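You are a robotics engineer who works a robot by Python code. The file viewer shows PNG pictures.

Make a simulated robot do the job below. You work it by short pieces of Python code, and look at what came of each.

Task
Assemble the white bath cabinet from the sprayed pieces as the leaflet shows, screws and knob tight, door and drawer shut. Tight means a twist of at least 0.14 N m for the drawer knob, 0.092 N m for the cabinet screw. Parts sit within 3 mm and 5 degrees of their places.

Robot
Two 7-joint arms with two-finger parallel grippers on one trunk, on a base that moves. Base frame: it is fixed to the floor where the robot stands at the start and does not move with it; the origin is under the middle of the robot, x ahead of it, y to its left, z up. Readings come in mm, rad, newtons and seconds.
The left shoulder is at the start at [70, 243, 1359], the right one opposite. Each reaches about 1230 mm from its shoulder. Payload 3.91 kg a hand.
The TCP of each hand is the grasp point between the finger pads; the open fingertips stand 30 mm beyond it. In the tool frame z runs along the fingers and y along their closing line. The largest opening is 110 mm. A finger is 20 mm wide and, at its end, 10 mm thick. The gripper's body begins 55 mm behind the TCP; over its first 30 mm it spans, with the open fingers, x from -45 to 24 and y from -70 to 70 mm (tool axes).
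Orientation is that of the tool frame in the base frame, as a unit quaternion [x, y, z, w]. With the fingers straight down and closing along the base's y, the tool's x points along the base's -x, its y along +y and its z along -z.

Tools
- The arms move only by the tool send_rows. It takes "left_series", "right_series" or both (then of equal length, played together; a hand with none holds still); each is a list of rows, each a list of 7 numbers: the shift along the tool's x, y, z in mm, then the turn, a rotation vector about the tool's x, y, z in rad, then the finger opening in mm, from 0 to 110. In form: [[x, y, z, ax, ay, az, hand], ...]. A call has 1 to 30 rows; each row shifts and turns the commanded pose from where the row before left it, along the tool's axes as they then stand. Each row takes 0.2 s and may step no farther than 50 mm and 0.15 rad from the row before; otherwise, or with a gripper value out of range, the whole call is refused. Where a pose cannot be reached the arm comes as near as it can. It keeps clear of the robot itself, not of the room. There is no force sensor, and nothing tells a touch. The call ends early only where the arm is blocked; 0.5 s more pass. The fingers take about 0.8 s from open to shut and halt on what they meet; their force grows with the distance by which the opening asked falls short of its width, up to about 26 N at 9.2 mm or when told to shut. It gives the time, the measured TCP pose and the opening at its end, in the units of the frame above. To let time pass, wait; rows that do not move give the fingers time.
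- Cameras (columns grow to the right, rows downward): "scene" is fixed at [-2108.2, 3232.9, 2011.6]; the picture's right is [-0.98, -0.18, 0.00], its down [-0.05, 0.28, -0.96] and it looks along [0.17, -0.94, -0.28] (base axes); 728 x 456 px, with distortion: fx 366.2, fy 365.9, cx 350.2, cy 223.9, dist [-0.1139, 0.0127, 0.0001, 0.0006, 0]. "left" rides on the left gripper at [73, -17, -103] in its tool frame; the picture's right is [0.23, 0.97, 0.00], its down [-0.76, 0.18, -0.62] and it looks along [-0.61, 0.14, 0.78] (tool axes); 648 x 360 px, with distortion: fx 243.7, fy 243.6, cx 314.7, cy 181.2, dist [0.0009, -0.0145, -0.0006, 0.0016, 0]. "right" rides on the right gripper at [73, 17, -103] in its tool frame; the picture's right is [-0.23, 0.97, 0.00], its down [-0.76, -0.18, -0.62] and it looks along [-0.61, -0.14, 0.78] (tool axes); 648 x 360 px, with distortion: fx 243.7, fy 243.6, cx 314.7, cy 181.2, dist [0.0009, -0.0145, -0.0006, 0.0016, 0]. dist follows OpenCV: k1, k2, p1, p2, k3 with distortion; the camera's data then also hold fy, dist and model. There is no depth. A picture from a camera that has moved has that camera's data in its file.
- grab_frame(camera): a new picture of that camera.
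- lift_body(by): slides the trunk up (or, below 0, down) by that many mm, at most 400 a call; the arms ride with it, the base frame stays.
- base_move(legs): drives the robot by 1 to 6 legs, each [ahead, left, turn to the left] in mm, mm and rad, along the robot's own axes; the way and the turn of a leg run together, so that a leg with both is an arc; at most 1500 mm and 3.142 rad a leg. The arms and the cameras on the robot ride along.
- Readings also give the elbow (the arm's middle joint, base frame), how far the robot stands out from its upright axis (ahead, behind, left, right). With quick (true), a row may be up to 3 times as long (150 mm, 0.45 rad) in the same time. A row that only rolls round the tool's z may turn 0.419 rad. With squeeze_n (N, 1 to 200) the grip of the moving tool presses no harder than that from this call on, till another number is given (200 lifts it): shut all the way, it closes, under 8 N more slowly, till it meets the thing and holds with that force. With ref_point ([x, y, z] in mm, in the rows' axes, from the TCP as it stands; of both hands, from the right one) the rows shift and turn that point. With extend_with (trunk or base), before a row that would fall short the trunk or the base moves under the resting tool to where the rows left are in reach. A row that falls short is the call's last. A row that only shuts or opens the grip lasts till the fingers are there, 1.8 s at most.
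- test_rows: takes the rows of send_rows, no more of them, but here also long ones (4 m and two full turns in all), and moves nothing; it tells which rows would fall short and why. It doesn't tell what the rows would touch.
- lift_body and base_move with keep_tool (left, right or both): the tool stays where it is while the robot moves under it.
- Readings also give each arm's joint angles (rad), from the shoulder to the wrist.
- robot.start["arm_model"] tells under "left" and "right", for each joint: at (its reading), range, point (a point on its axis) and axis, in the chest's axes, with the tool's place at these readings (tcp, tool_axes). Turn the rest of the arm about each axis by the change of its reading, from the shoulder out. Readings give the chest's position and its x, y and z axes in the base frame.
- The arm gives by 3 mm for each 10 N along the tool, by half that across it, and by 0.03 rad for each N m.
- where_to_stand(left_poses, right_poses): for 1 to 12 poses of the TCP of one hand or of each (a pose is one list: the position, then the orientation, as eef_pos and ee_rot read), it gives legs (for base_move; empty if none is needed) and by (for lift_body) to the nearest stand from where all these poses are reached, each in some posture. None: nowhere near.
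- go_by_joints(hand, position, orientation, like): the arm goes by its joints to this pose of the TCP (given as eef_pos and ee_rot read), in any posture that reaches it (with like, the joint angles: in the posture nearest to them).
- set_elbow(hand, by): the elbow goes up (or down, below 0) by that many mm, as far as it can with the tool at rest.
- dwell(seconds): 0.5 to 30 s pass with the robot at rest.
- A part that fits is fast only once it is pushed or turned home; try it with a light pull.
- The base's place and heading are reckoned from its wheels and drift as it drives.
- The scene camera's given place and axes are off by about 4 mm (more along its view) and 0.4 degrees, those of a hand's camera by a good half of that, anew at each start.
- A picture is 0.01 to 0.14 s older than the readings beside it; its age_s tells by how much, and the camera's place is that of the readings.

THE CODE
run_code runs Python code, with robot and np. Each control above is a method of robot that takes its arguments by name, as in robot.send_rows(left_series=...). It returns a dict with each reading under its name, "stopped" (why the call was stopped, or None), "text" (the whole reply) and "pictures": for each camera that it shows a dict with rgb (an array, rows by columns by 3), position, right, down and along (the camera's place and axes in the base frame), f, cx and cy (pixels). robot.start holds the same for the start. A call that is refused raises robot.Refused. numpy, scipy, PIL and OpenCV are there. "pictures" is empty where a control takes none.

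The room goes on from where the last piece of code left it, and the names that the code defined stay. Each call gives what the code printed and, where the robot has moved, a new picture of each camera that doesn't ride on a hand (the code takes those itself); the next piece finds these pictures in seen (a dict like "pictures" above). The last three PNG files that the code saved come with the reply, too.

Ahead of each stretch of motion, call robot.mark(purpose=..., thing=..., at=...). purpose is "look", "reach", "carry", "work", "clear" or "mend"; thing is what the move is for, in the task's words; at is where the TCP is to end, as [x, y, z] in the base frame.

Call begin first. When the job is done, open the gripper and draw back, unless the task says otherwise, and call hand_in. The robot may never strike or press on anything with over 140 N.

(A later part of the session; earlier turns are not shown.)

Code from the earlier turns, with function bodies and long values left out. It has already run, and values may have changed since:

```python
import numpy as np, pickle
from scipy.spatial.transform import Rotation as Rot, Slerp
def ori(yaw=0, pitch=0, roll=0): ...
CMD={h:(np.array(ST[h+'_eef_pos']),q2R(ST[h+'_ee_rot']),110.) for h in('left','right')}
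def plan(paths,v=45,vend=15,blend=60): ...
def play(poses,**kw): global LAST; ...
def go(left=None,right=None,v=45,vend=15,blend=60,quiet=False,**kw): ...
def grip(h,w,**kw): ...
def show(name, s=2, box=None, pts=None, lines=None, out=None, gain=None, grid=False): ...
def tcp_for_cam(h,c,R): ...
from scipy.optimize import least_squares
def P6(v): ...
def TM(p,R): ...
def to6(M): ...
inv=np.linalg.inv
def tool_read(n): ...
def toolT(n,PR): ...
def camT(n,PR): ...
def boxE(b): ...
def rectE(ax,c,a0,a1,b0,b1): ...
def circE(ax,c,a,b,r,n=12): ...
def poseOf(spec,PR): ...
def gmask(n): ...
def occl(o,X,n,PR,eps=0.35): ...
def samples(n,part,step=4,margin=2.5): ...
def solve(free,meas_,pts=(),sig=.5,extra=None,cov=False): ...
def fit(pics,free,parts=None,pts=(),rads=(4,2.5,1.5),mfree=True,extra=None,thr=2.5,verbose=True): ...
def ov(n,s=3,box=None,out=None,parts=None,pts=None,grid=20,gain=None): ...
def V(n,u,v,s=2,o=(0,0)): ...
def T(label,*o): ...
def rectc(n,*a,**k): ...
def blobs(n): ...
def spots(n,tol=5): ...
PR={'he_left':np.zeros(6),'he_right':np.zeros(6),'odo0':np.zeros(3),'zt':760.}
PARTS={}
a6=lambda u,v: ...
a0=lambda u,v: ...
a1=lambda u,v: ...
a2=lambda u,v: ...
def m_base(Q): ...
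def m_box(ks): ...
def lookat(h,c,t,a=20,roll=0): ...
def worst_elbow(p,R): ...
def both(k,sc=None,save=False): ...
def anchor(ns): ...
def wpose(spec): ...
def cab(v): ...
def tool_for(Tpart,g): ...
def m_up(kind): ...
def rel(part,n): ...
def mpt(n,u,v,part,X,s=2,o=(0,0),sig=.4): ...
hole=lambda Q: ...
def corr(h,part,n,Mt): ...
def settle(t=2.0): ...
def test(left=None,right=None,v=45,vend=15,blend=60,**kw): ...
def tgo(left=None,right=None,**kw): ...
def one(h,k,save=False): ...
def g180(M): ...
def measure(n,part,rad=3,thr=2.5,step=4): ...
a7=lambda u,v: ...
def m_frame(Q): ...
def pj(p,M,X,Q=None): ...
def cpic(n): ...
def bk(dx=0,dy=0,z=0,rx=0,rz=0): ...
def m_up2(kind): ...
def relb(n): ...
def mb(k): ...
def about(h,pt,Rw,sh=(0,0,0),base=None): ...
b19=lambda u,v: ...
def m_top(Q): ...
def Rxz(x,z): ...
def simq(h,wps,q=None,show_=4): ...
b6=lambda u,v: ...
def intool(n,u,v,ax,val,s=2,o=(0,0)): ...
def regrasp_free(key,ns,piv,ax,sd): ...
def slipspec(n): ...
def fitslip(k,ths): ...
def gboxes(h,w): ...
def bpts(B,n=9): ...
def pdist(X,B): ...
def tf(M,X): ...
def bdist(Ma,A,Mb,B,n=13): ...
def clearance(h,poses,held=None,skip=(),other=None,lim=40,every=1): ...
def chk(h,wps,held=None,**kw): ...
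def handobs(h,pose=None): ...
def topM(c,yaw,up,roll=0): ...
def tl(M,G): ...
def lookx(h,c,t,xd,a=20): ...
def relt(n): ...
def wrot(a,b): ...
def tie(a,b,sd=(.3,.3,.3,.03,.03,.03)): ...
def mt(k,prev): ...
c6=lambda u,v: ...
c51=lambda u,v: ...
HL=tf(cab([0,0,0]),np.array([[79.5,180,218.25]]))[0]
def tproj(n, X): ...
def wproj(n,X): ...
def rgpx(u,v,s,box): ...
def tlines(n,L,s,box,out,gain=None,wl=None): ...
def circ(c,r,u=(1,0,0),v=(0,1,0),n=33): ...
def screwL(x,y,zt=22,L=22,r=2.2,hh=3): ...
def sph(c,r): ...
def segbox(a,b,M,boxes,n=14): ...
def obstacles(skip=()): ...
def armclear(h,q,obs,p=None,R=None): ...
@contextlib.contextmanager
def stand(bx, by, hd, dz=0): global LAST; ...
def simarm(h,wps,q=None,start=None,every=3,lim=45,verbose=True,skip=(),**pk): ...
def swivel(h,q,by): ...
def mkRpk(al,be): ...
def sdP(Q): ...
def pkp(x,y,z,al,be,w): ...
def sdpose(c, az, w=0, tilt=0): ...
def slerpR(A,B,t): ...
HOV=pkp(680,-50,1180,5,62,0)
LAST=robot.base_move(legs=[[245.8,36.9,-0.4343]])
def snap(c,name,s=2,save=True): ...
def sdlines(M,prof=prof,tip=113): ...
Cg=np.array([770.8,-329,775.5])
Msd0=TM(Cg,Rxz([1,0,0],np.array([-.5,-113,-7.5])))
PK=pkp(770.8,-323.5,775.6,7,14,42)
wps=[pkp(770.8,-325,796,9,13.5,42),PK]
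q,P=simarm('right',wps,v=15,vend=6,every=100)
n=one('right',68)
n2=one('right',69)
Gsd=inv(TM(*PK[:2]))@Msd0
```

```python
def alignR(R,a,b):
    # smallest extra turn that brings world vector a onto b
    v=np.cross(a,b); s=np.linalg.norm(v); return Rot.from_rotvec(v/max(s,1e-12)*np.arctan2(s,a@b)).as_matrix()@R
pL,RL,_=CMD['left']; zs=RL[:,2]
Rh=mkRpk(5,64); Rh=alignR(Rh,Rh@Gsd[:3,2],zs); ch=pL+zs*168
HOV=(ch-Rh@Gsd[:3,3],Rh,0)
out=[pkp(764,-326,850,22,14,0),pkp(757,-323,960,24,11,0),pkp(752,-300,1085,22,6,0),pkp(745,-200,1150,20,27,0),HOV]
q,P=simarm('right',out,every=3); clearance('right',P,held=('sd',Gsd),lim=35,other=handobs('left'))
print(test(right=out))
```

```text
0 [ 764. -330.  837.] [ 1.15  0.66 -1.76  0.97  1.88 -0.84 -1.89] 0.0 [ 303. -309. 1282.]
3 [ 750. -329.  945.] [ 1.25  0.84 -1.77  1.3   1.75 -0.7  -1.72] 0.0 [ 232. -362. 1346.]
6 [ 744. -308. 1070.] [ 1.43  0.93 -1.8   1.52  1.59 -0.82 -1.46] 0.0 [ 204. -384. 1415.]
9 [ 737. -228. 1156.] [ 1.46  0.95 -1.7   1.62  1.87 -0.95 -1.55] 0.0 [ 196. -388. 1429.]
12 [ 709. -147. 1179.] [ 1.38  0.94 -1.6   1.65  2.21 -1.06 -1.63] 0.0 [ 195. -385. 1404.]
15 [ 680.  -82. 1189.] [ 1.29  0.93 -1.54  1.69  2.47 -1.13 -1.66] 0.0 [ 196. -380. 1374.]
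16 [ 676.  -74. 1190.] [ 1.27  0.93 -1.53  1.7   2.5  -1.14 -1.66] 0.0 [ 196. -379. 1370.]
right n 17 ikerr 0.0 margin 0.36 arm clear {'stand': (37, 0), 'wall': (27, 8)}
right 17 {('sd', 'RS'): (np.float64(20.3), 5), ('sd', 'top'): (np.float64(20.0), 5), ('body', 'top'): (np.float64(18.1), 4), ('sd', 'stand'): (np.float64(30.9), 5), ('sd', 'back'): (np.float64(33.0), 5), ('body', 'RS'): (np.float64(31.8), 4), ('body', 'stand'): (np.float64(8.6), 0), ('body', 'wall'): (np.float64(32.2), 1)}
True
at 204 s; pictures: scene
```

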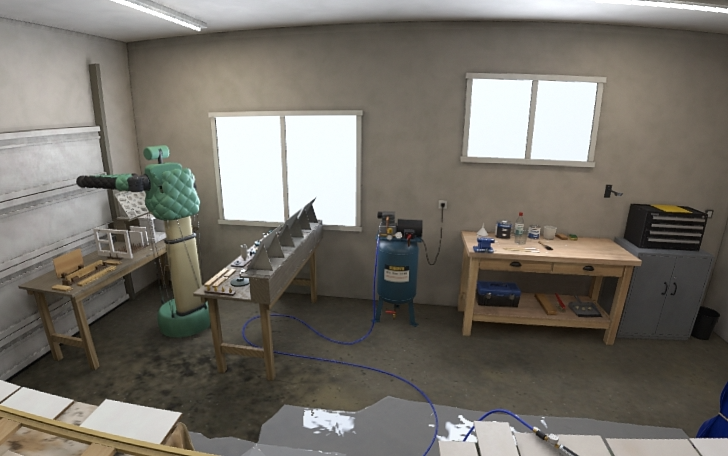

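```python
go(right=out,v=38,vend=12)
settle()
ns=both(70)
fit(ns,{},parts=['top','holder'])
Msd=toolT('R70',PR)@Gsd
print(to6(inv(toolT('L70',PR))@Msd))
tlines('L70',[],5,(230,130,430,330),'a.png',wl=sdlines(Msd),gain=2)
tlines('R70',[tf(Gsd,x) for x in sdlines(np.eye(4))],2,(0,0,648,360),'b.png')
```

```text
right pos [ 679.8  -68.2 1185.9] err [ 3.9  5.7 -4.3] rot err deg [-0.16 -0.16  0.49] w 27.4 j [1.278, 0.932, -1.546, 1.719, 2.496, -1.127, -1.67] elb [194.4, -375.8, 1379.5]
t 209.3 stopped None trunk [-923.0, 17.0] base [96.7, 391.3, -0.427]
L70 top:54/0.12 holder:9/0.09 pts [] m [ 0.1  -0.98  0.43  0.03 -0.03  0.  ]
R70 top:30/0.16 pts [] m [ 0.24  1.04  0.15 -0.05  0.01 -0.01]
[  2.298  -2.888 168.262  -0.247   0.146  82.753]
at 209 s; pictures: scene, a.png, b.png
```

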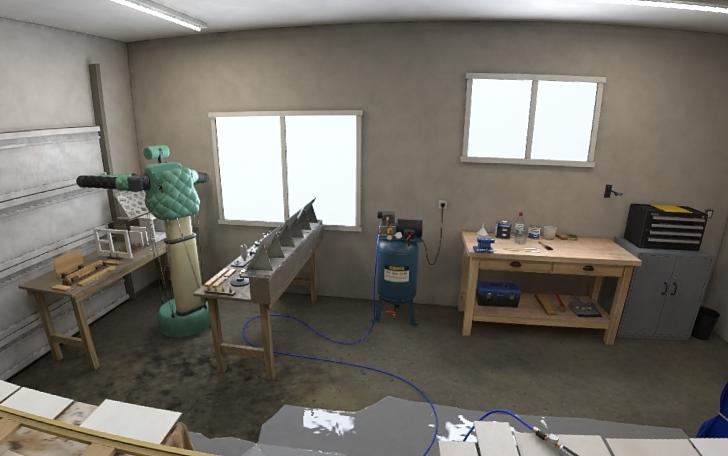

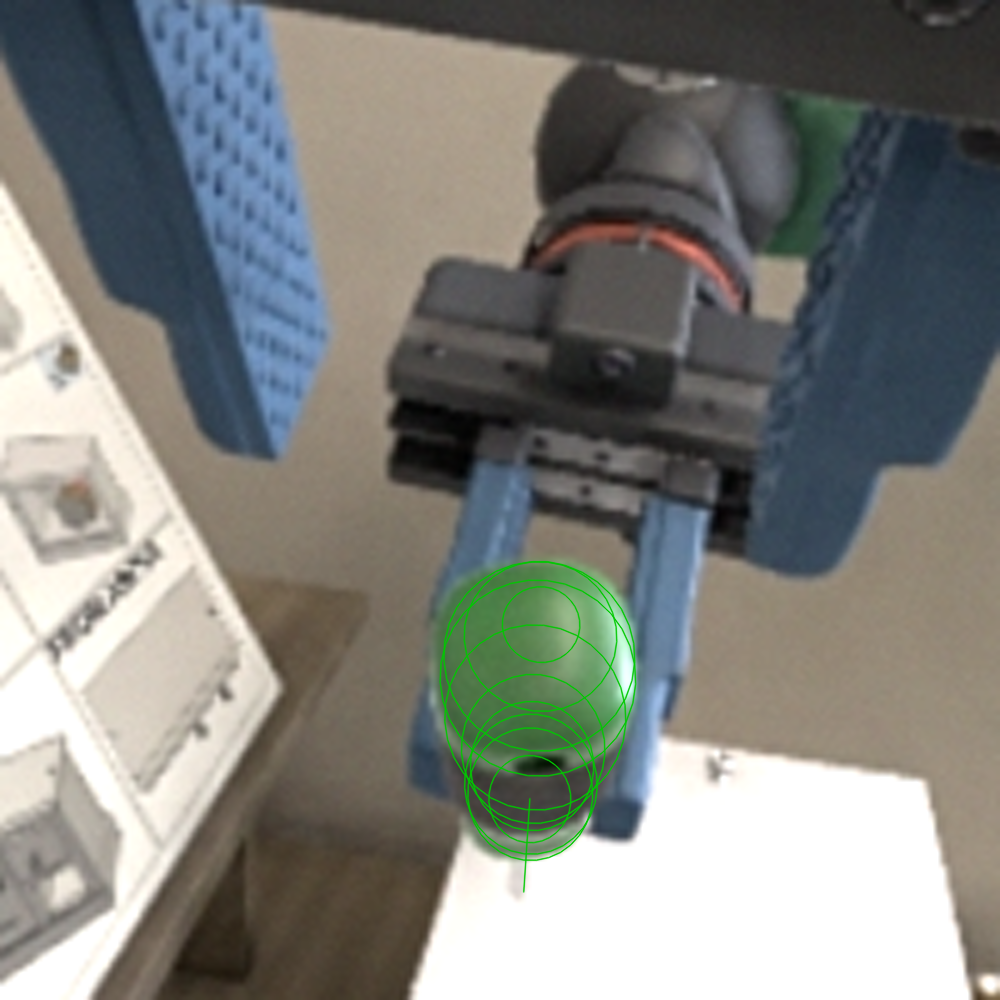

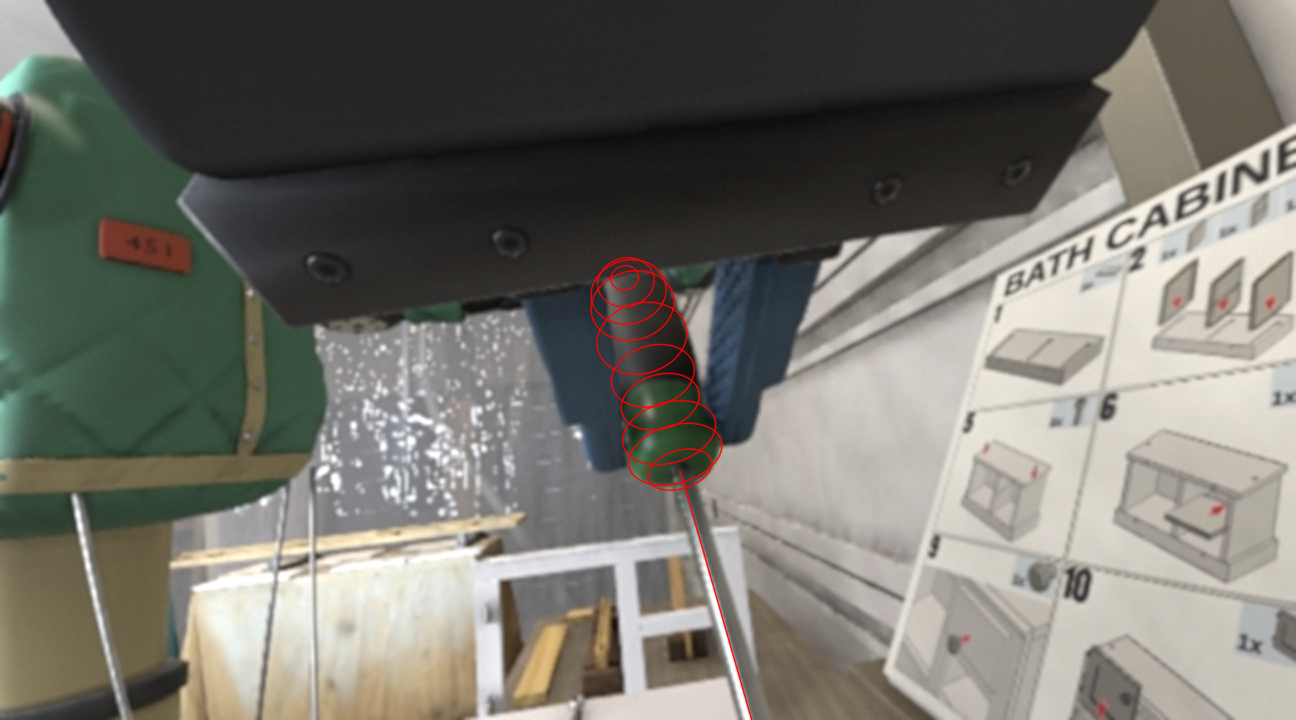

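```python
show('L70',s=8,box=(300,230,380,330),out='b.png',gain=1.0,grid=10)
anchor(ns)
Ml=toolT('L70',PR); Rl=alignR(Ml[:3,:3],Ml[:3,2],Msd[:3,2]); pl=Msd[:3,3]-Msd[:3,2]*58
robot.mark(purpose='reach',thing='screwdriver',at=pl.tolist())
wps=[(pl-Msd[:3,2]*70,Rl,50),(pl,Rl,46)]
chk('left',wps,other=handobs('right'))
go(left=wps,v=30,vend=10)
settle()
ns=both(71)
fit(ns,{},parts=['top','holder'])
Msd=toolT('R71',PR)@Gsd
print(to6(inv(toolT('L71',PR))@Msd))
tlines('L71',[],5,(250,130,430,330),'a.png',wl=sdlines(Msd),gain=1.3)
```

```text
left true-cmd [ 1.02 -0.36 -0.88] [0.04 0.1  0.03]
right true-cmd [-1.8   1.44 -2.8 ] [-0.03 -0.03  0.28]
left 5 {('fingers', 'right'): (np.float64(11.3), 4)}
left pos [ 674.3  -17.  1219.3] err [3.  2.6 0.7] rot err deg [ 0.3  -0.09  0.5 ] w 45.8 j [1.513, 0.489, -1.723, 2.009, 1.038, -0.89, 0.543] elb [804.7, 572.5, 1449.5]
t 211.6 stopped None trunk [-923.0, 17.0] base [96.7, 391.3, -0.427]
L71 top:77/0.11 pts [] m [ 0.61 -0.64  0.19  0.07  0.04  0.01]
R71 top:32/0.16 pts [] m [ 0.32  0.85  0.13 -0.04  0.01 -0.01]
[ 1.198  0.925 57.692 -0.073 -0.401 82.929]
at 212 s; pictures: scene, b.png, a.png
```

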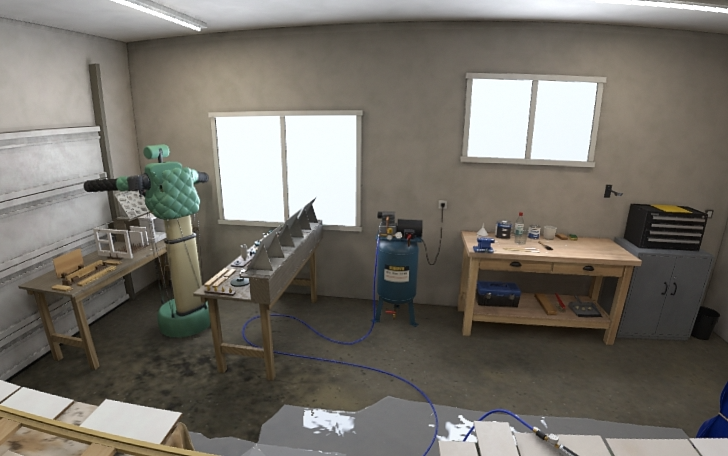

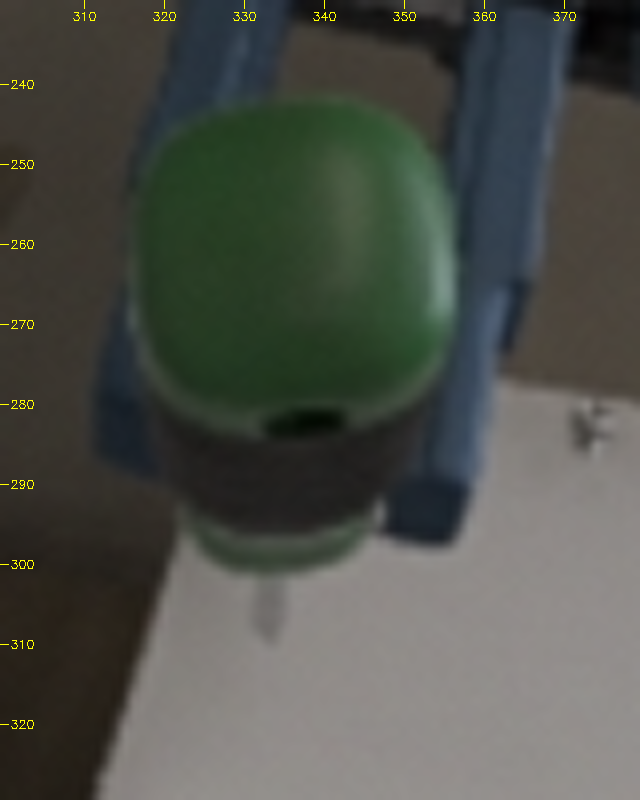

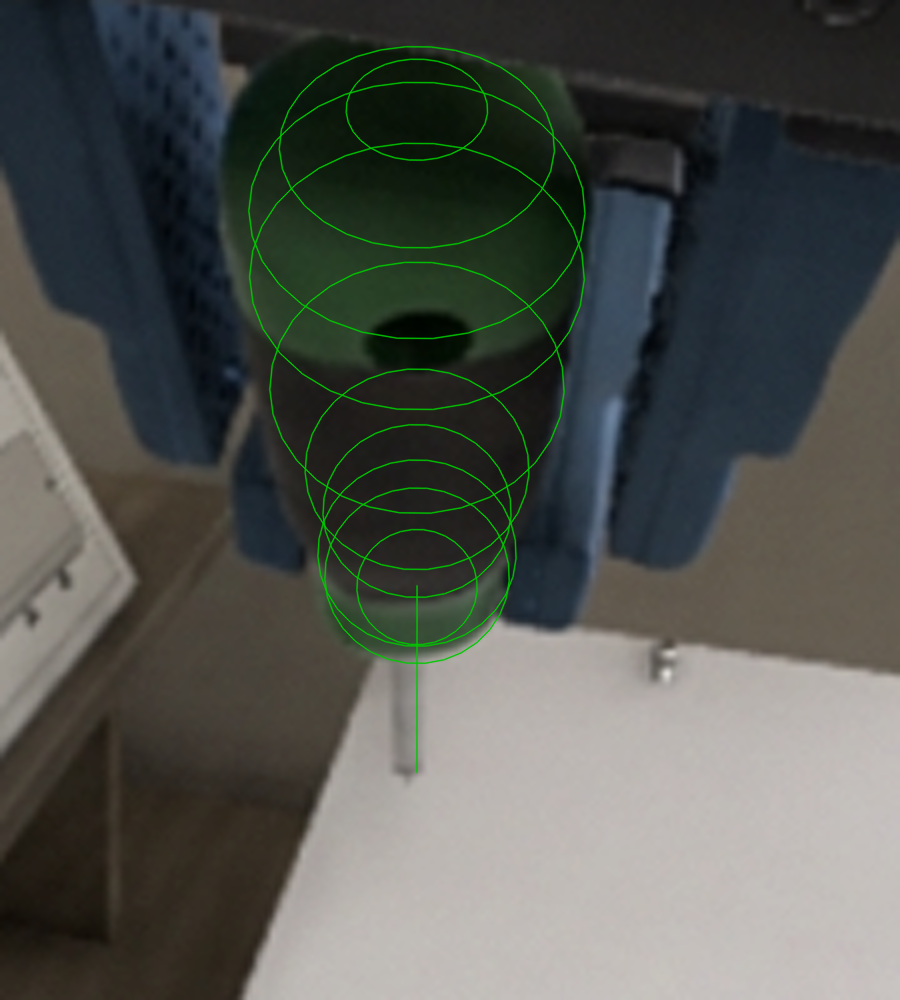

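```python
c=CMD['left']; pl=c[0]+c[1]@np.array([1.2,1.8,0])
play({'left':[(pl,c[1],42)]}); grip('left',0)
settle(1.0)
ns=both(72)
tlines('L72',[],5,(250,130,430,330),'a.png',gain=1.3)
tlines('R72',[tf(Gsd,x) for x in sdlines(np.eye(4))],4,(230,110,430,360),'b.png')
```

```text
left pos [ 675.3  -16.5 1217.9] err [ 2.1  2.1 -0.1] rot err deg [-0.04 -0.06  0.56] w 33.6 j [1.508, 0.494, -1.721, 2.009, 1.037, -0.883, 0.538] elb [806.1, 579.4, 1450.7]
t 213.6 stopped None trunk [-931.0, 9.0] base [96.7, 391.3, -0.427]
at 214 s; pictures: scene, a.png, b.png
```

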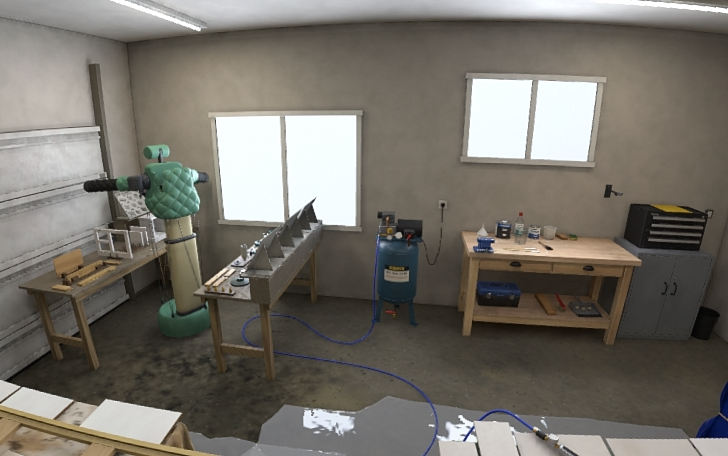

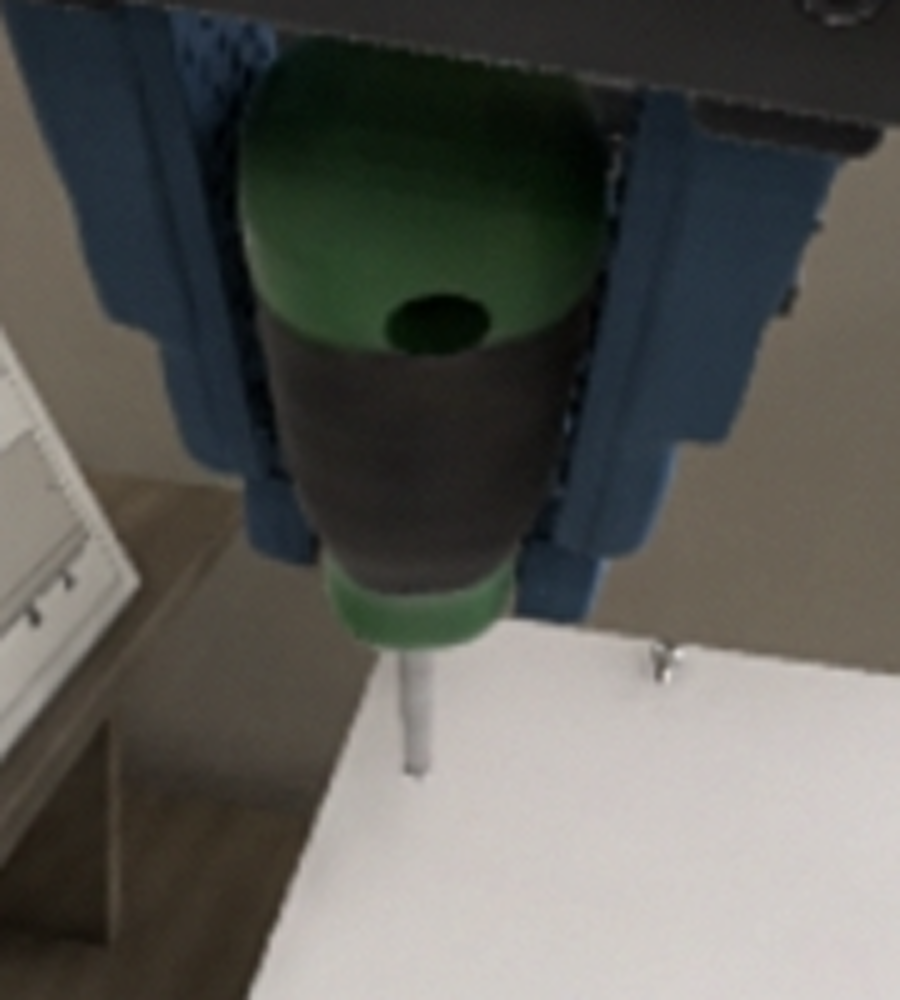

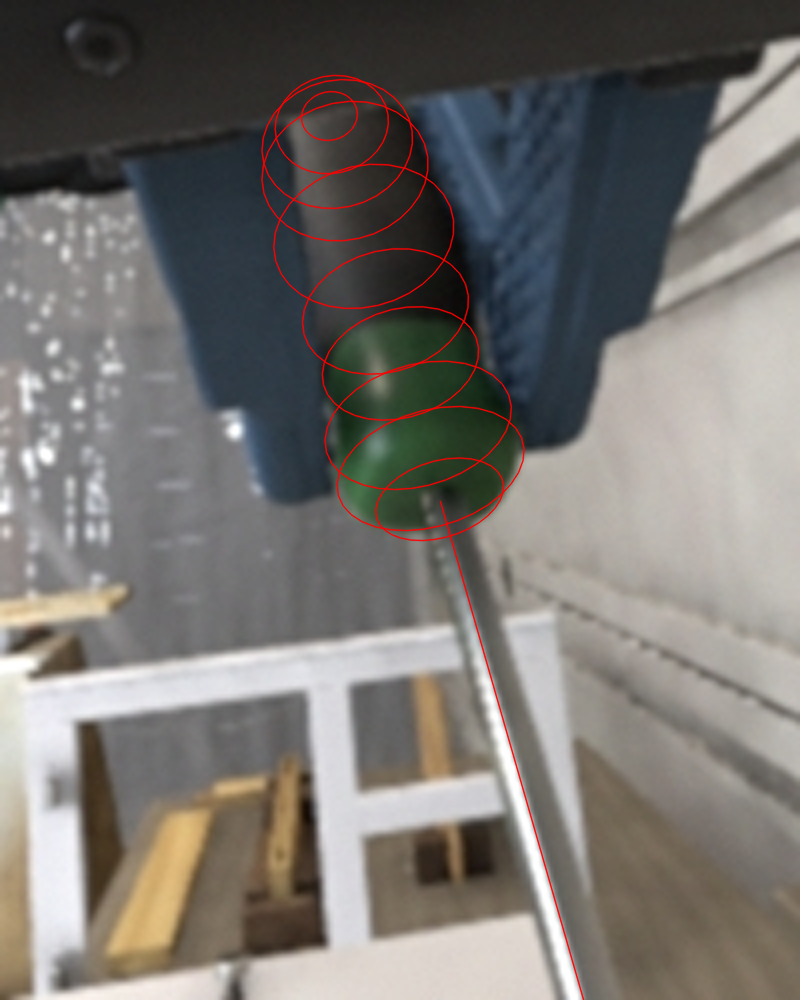

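```python
robot.mark(purpose='clear',thing='screwdriver',at=CMD['right'][0].tolist())
grip('right',44)
settle(1.5)
ns=both(73)
fit(ns,{},parts=['top','holder'])
GL=P6(np.array([0,0,58,0,0,0.]))
tlines('L73',[tf(GL,x) for x in sdlines(np.eye(4))],5,(250,130,430,330),'a.png',gain=1.3)
tlines('R73',[],4,(230,110,430,360),'b.png',wl=sdlines(toolT('L73',PR)@GL))
```

```text
right pos [ 679.3  -68.2 1186.3] err [ 5.2  4.2 -1.1] rot err deg [0.1  0.09 0.17] w 44.1 j [1.272, 0.932, -1.548, 1.717, 2.496, -1.124, -1.672] elb [192.2, -374.1, 1384.2]
t 214.2 stopped None trunk [-931.0, 9.0] base [96.7, 391.3, -0.427]
L73 top:76/0.09 pts [] m [ 0.11 -0.74 -0.    0.07 -0.   -0.02]
R73 top:31/0.17 pts [] m [ 0.63 -0.35 -0.01  0.03  0.04  0.  ]
at 214 s; pictures: scene, a.png, b.png
```

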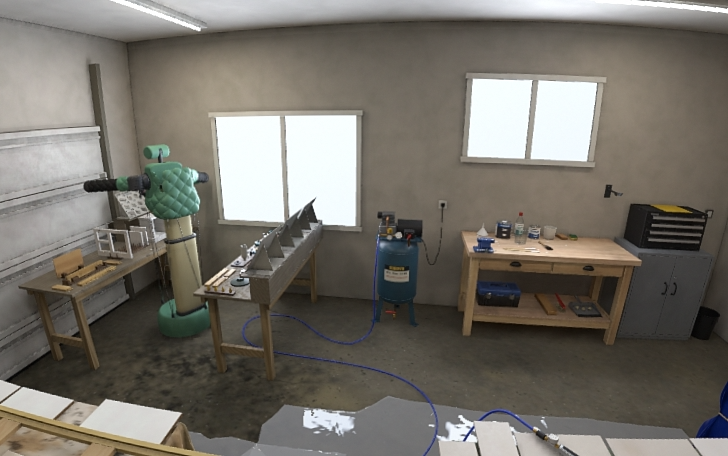

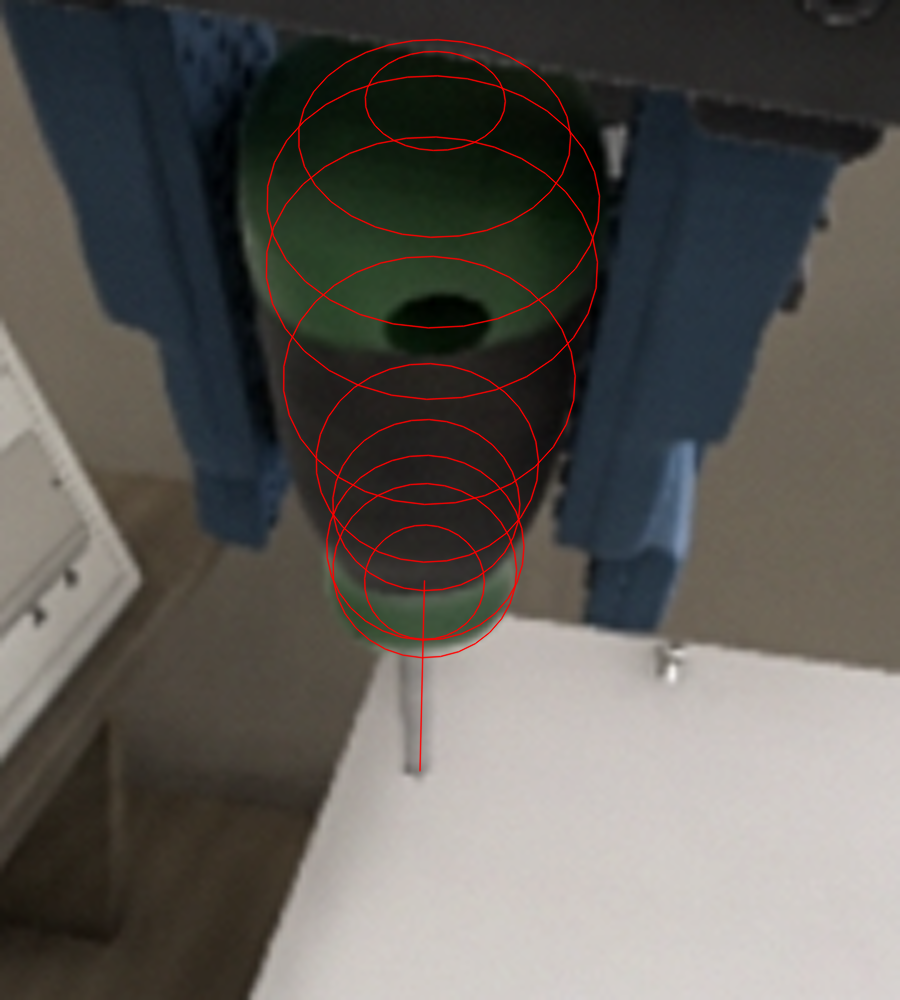

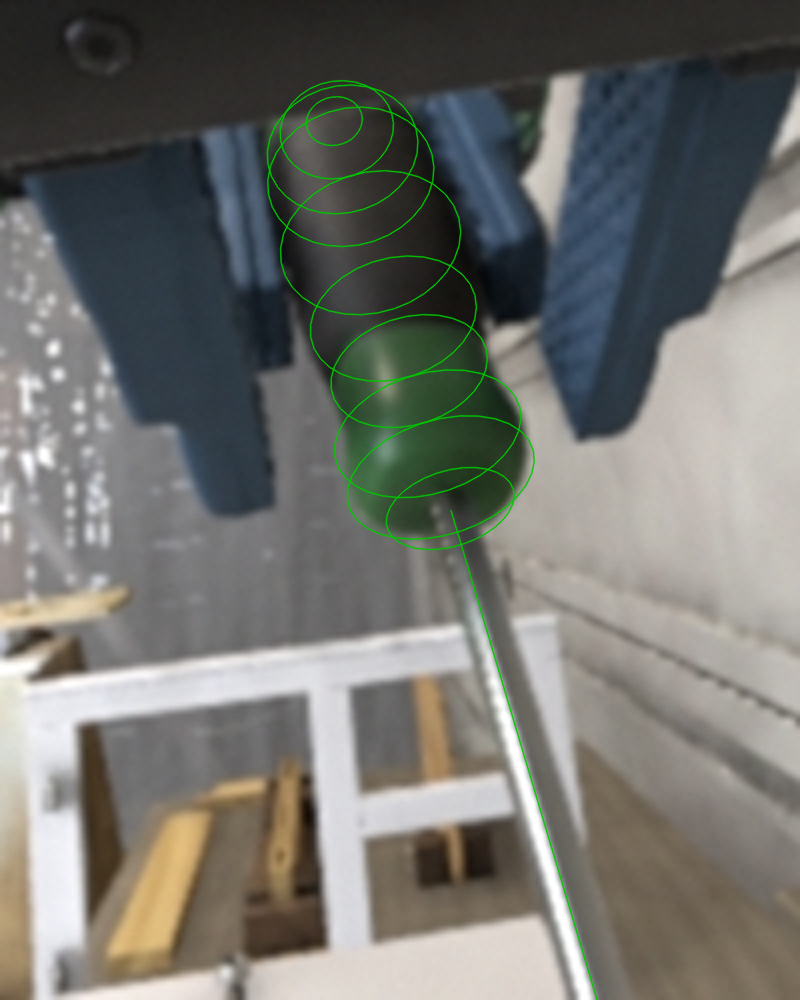

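```python
anchor(ns)
TIP=np.array([0.3,0.8,171.])
SL=HL+[0,-.5,0]
pL,RL,_=CMD['left']; pR,RR,_=CMD['right']
Re=ori(45)
wl=[(pL+[0,45,10],RL,0),(np.array([640,85,1240.]),slerpR(RL,Re,.6),0),(SL+[0,0,35]-Re@TIP,Re,0),(SL+[0,0,22]-Re@TIP,Re,0)]
Ro=Rxz([0,0,-1],[0.12,np.cos(np.radians(27)),-np.sin(np.radians(27))])
po=tcp_for_cam('right',np.array([622,-88,1078.]),Ro)
wr_=[(pR-RR[:,2]*8,RR,44),(pR+[-15,0,-45],slerpR(RR,Ro,.5),50),(po,Ro,60)]
print(po)
q,P=simarm('left',wl,every=3); q2,P2=simarm('right',wr_,every=3)
PP=plan({'left':wl,'right':wr_},v=35,vend=10)
def pairclear(PP,GL=None,GR=None,hl='sd',hr='sd'):
    w=[]
    for a,b in zip(PP['left'],PP['right']):
        Ma,Mb=TM(*a[:2]),TM(*b[:2]); ga=gboxes('left',a[2] or LAST['left_width']); gb=gboxes('right',b[2] or LAST['right_width'])
        d=[bdist(Ma,ga['f']+ga['b'],Mb,gb['f']+gb['b'],9)]
        if GL is not None: d.append(bdist(Ma@GL,PARTS[hl](PR)[0],Mb,gb['f']+gb['b'],9))
        if GR is not None: d.append(bdist(Mb@GR,PARTS[hr](PR)[0],Ma,ga['f']+ga['b'],9))
        w.append(np.round(d))
    print(np.array(w).T)
pairclear(PP,GL)
clearance('right',PP['right']); clearance('left',PP['left'],held=('sd',GL))
print(test(left=wl,right=wr_))
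```

```text
left true-cmd [-0.58 -1.37 -0.2 ] [ 0.07 -0.02  0.17]
right true-cmd [ 0.12 -0.05  0.55] [ 0.06 -0.03 -0.18]
[ 655.512   33.462 1096.735]
0 [ 673.   -3. 1222.] [ 1.51  0.52 -1.73  2.01  1.06 -0.87  0.51] 0.0 [ 803.  585. 1452.]
3 [ 665.   38. 1231.] [ 1.49  0.56 -1.68  2.11  0.99 -1.03  0.87] 0.0 [ 801.  610. 1444.]
6 [ 656.   55. 1234.] [ 1.46  0.55 -1.64  2.14  0.98 -1.23  1.27] 0.0 [ 801.  600. 1433.]
9 [ 647.   72. 1237.] [ 1.44  0.52 -1.59  2.15  1.04 -1.4   1.64] 0.0 [ 800.  589. 1424.]
12 [ 639.   86. 1240.] [ 1.42  0.5  -1.54  2.14  1.14 -1.54  2.  ] 0.0 [ 799.  579. 1413.]
15 [ 633.   96. 1239.] [ 1.38  0.49 -1.49  2.1   1.26 -1.63  2.35] 0.0 [ 797.  572. 1398.]
18 [ 628.  104. 1238.] [ 1.34  0.49 -1.44  2.07  1.37 -1.68  2.69] 0.0 [ 794.  574. 1381.]
20 [ 626.  106. 1225.] [ 1.32  0.49 -1.44  2.06  1.38 -1.68  2.77] 0.0 [ 791.  577. 1370.]
left n 21 ikerr 0.0 margin 0.24 arm clear {}
0 [ 671.  -78. 1181.] [ 1.26  0.93 -1.55  1.69  2.5  -1.13 -1.68] 0.0 [ 191. -379. 1374.]
3 [ 657.   -1. 1112.] [ 1.19  0.89 -1.62  1.78  2.44 -0.9  -1.58] 0.0 [ 202. -369. 1344.]
5 [ 656.   33. 1097.] [ 1.18  0.86 -1.64  1.81  2.42 -0.82 -1.53] 0.0 [ 214. -363. 1335.]
right n 6 ikerr 0.0 margin 0.36 arm clear {'wall': (36, 0)}
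[[ 21.  48.  59.  64.  70.  76.  83.  88.  93.  96.  98. 100. 101. 103. 105. 106. 107. 104. 101.  98.  96.  94.  92.  90.  89.  87.  81.]
 [  7.  17.  27.  30.  31.  32.  34.  36.  38.  40.  41.  43.  45.  48.  50.  53.  55.  55.  53.  50.  47.  45.  42.  39.  36.  35.  33.]]
right 27 {('body', 'DV'): (np.float64(31.1), 26), ('body', 'top'): (np.float64(19.4), 26)}
left 27 {('sd', 'LS'): (np.float64(33.6), 26), ('sd', 'top'): (np.float64(22.1), 26)}
True
at 214 s; pictures: scene
```

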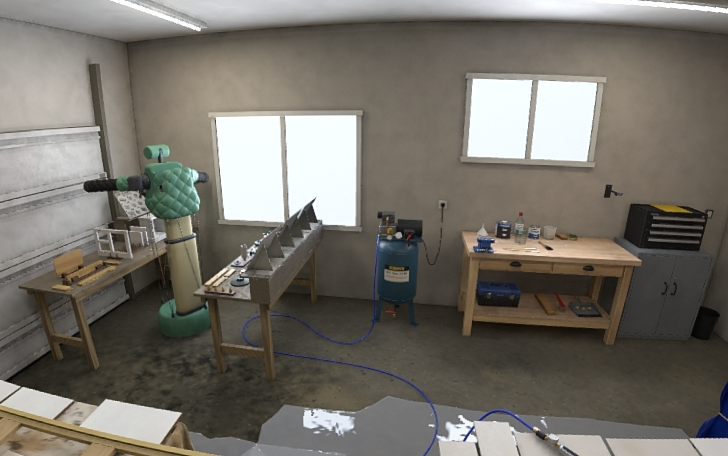

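```python
robot.mark(purpose='carry',thing='screwdriver',at=wl[-1][0].tolist())
go(left=wl,right=wr_,v=35,vend=10)
settle()
ns=both(74)
fit(ns,{},parts=['top','LS','base'])
M=toolT('L74',PR)
WL=[circ(SL+[0,0,10],4),circ(SL,2.7),tf(M,np.array([[0,0,71.],TIP]))]
tlines('R74',[],10,(280,200,380,310),'a.png',wl=WL)
tlines('L74',[],14,(305,250,365,315),'b.png',wl=WL)
ov('R74',s=2,out='c.png')
```

```text
left pos [ 631.7  110.7 1224. ] err [ 5.2  4.4 -1.3] rot err deg [ 0.26 -0.02 -0.08] w 33.6 j [1.339, 0.494, -1.44, 2.091, 1.393, -1.691, 2.787] elb [794.3, 584.9, 1370.0]
right pos [ 659.5   36.4 1097.5] err [4.  2.9 0.8] rot err deg [-0.34 -0.12  0.16] w 59.9 j [1.192, 0.876, -1.637, 1.843, 2.402, -0.806, -1.51] elb [213.3, -360.8, 1339.9]
t 220.2 stopped None trunk [-924.0, 16.0] base [96.7, 391.3, -0.427]
L74 top:63/0.11 pts [0.2, 0.1, 0.1, 0.1] m [-0.03 -0.98 -0.29 -0.16 -0.    0.05]
R74 top:124/0.21 pts [] m [-0.94 -0.93 -0.86  0.06 -0.05 -0.02]
at 220 s; pictures: scene, a.png, b.png, c.png
```

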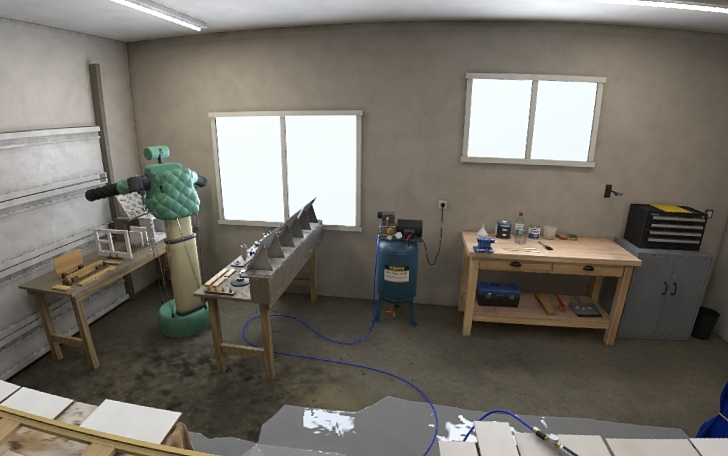

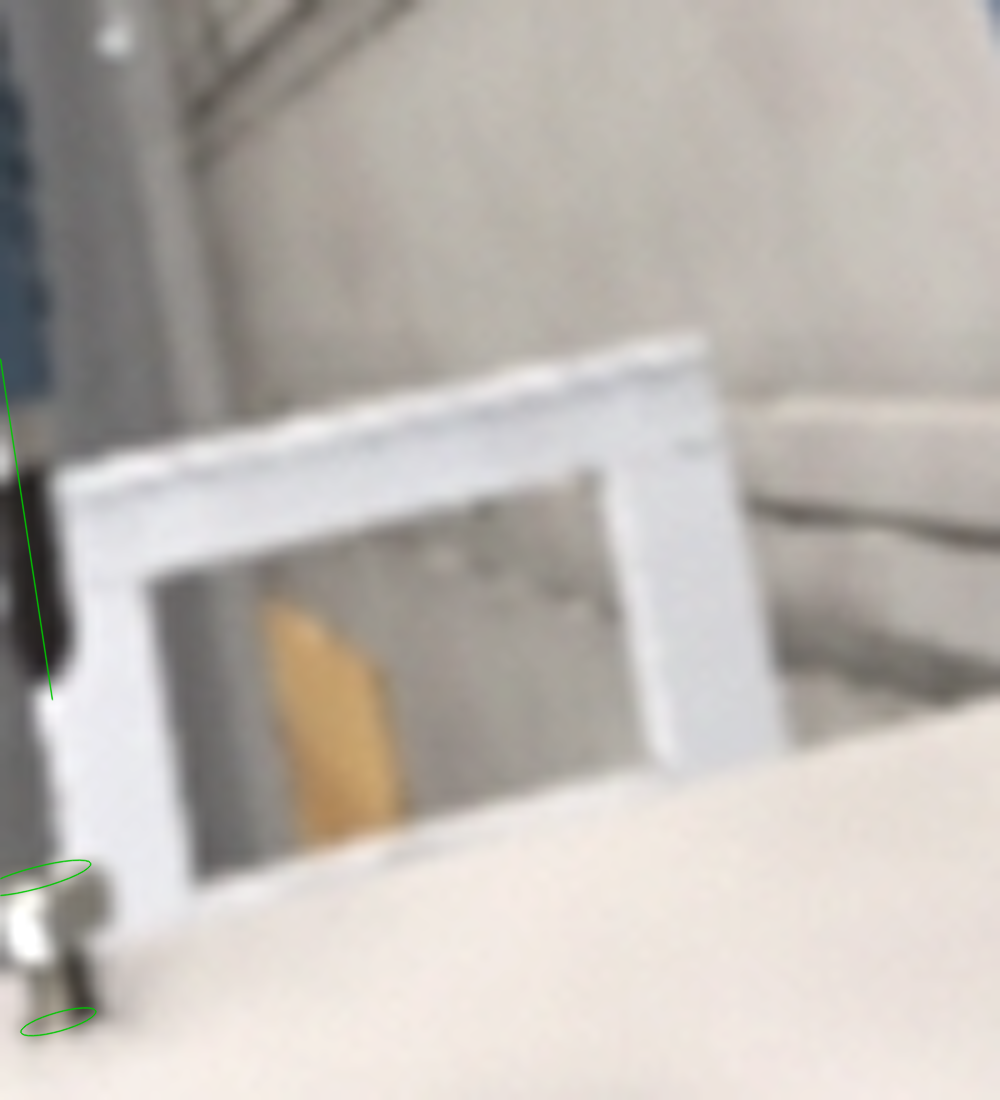

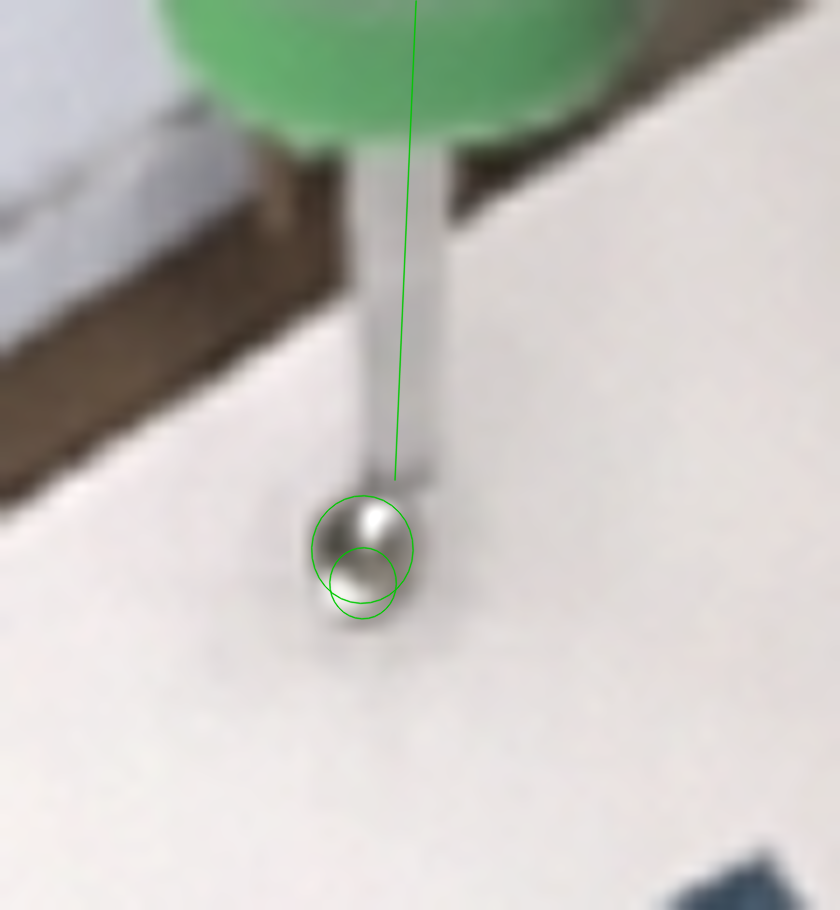

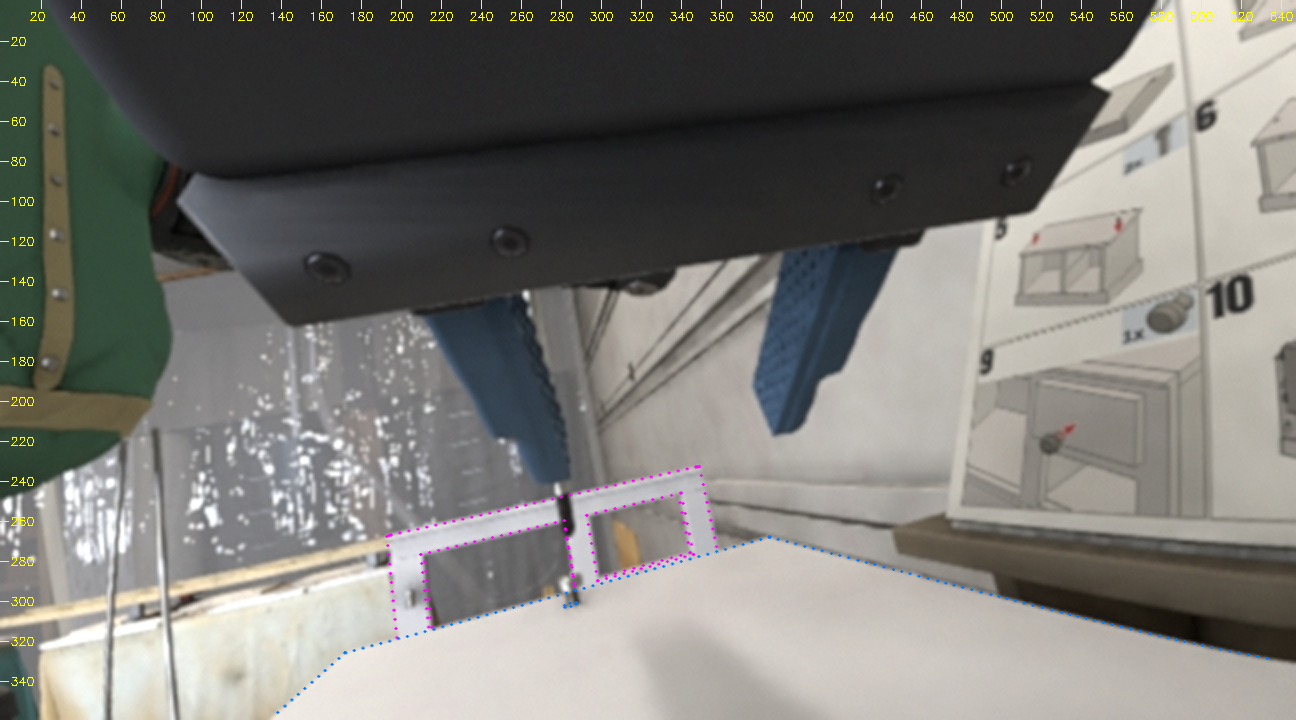

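```python
show('R74',s=14,box=(260,236,310,310),out='a.png',grid=5)
tlines('R74',[],14,(260,236,310,310),'b.png',wl=WL)
print(tf(M,TIP[None])-SL, to6(M))
```

```text
[[ 3.142  0.226 21.864]] [ 629.421  105.556 1225.161  -68.221  166.366    0.452]
at 220 s; pictures: a.png, b.png
```

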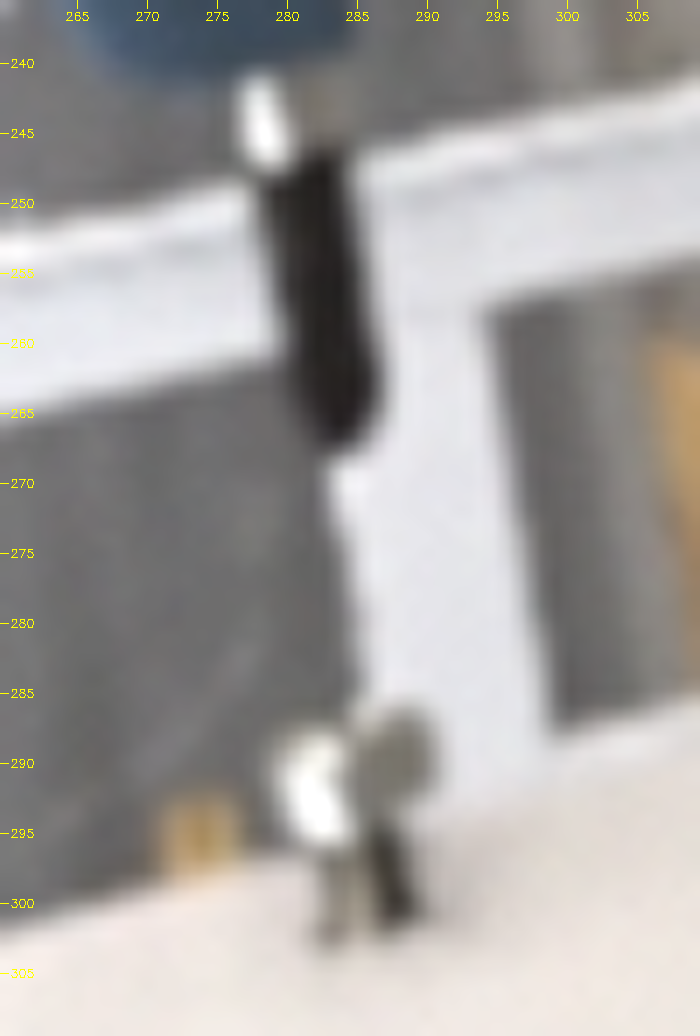

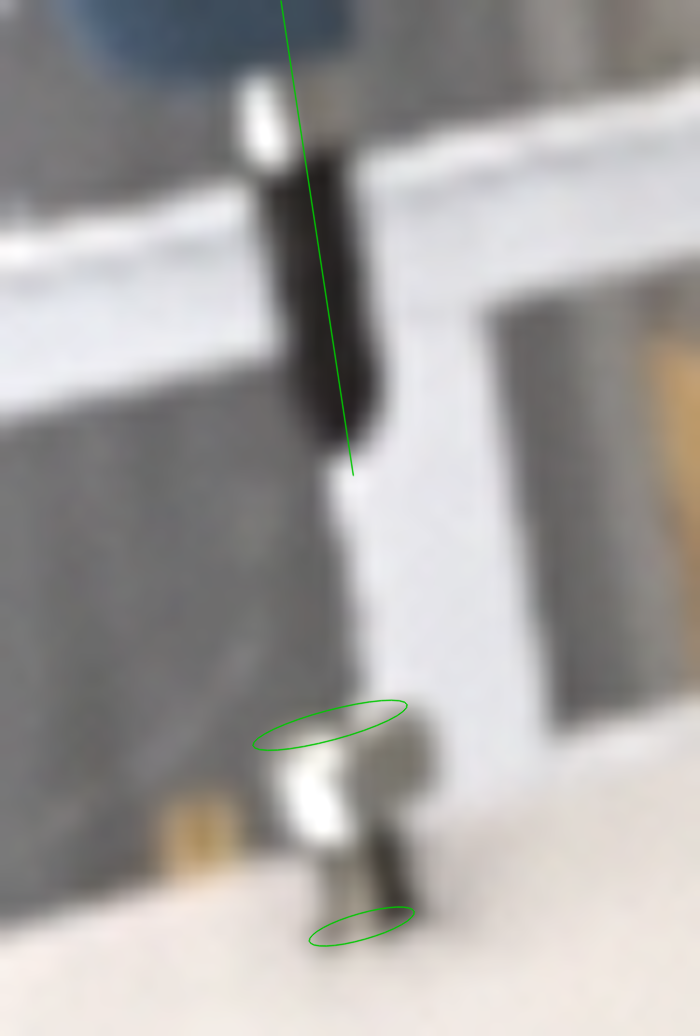

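```python
def pxn(u,v,s,o): return np.array([o[0]+(u+.5)/s-.5,o[1]+(v+.5)/s-.5])
def tri(obs,x0):
    # obs: (picture, native px, (su,sv))
    f=lambda X:np.concatenate([(wproj(n,X)[0]-uv)/np.array(sg) for n,uv,sg in obs])
    s=least_squares(f,np.array(x0,float)); return s.x,s.fun.round(1)
hd,r=tri([('R74',pxn(352,727,14,(260,236)),(.3,.5)),('L74',pxn(365,548,14,(305,250)),(.3,.7))],SL); print(hd,hd-SL,r)
tp_,r=tri([('R74',pxn(341,452,14,(260,236)),(.3,.3)),('L74',pxn(397,478,14,(305,250)),(.3,1.5))],SL); print(tp_,tp_-SL,r)
print(tf(inv(M),tp_[None]), tp_-hd)
```

```text
[ 626.655  107.285 1041.716] [0.957 0.586 9.415] [-0.6  0.3  0.8 -1.1]
[ 628.423  106.007 1055.576] [ 2.725 -0.692 23.275] [ 0.1 -0.  -0.2  0.5]
[[  1.235   0.444 169.583]] [ 1.768 -1.278 13.86 ]
at 220 s; pictures: none, as the robot has not moved
```

```python
anchor(['L74'])
TIP=np.array([1.0,0.5,169.6]); 
robot.mark(purpose='work',thing='cabinet screw (left)',at=(hd-Re@TIP).tolist())
c=CMD['left']; t0=c[0]+c[1]@TIP; d=hd+[-.2,-.1,1.5]-tp_
go(left=[(t0+d-Re@TIP,Re,0)],v=8,vend=5)
def sview(k,boxR=(264,262,306,310),boxL=(315,266,355,306),parts=('top','LS','base'),S=None):
    settle(); ns=both(k); fit(ns,{},parts=list(parts),verbose=False)
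    show(ns[1],s=16,box=boxR,out='a.png',grid=5); show(ns[0],s=18,box=boxL,out='b.png',grid=5)
    M=toolT(ns[0],PR); print('tip est',tf(M,TIP[None]).round(2),'cmd tip',(CMD['left'][0]+CMD['left'][1]@TIP).round(2)); return ns
ns=sview(75)
```

```text
left true-cmd [ 2.94 -0.79 -0.14] [ 0.34 -0.06 -0.41]
left pos [ 628.7  112.7 1211.9] err [ 1.1  5.  -0.9] rot err deg [-0.06 -0.15  0.39] w 33.6 j [1.321, 0.499, -1.447, 2.098, 1.368, -1.679, 2.798] elb [794.9, 585.2, 1360.6]
t 221.2 stopped None trunk [-924.0, 16.0] base [96.7, 391.3, -0.427]
tip est [[ 625.76  107.   1043.25]] cmd tip [ 626.58  107.39 1043.2 ]
at 221 s; pictures: scene, a.png, b.png
```

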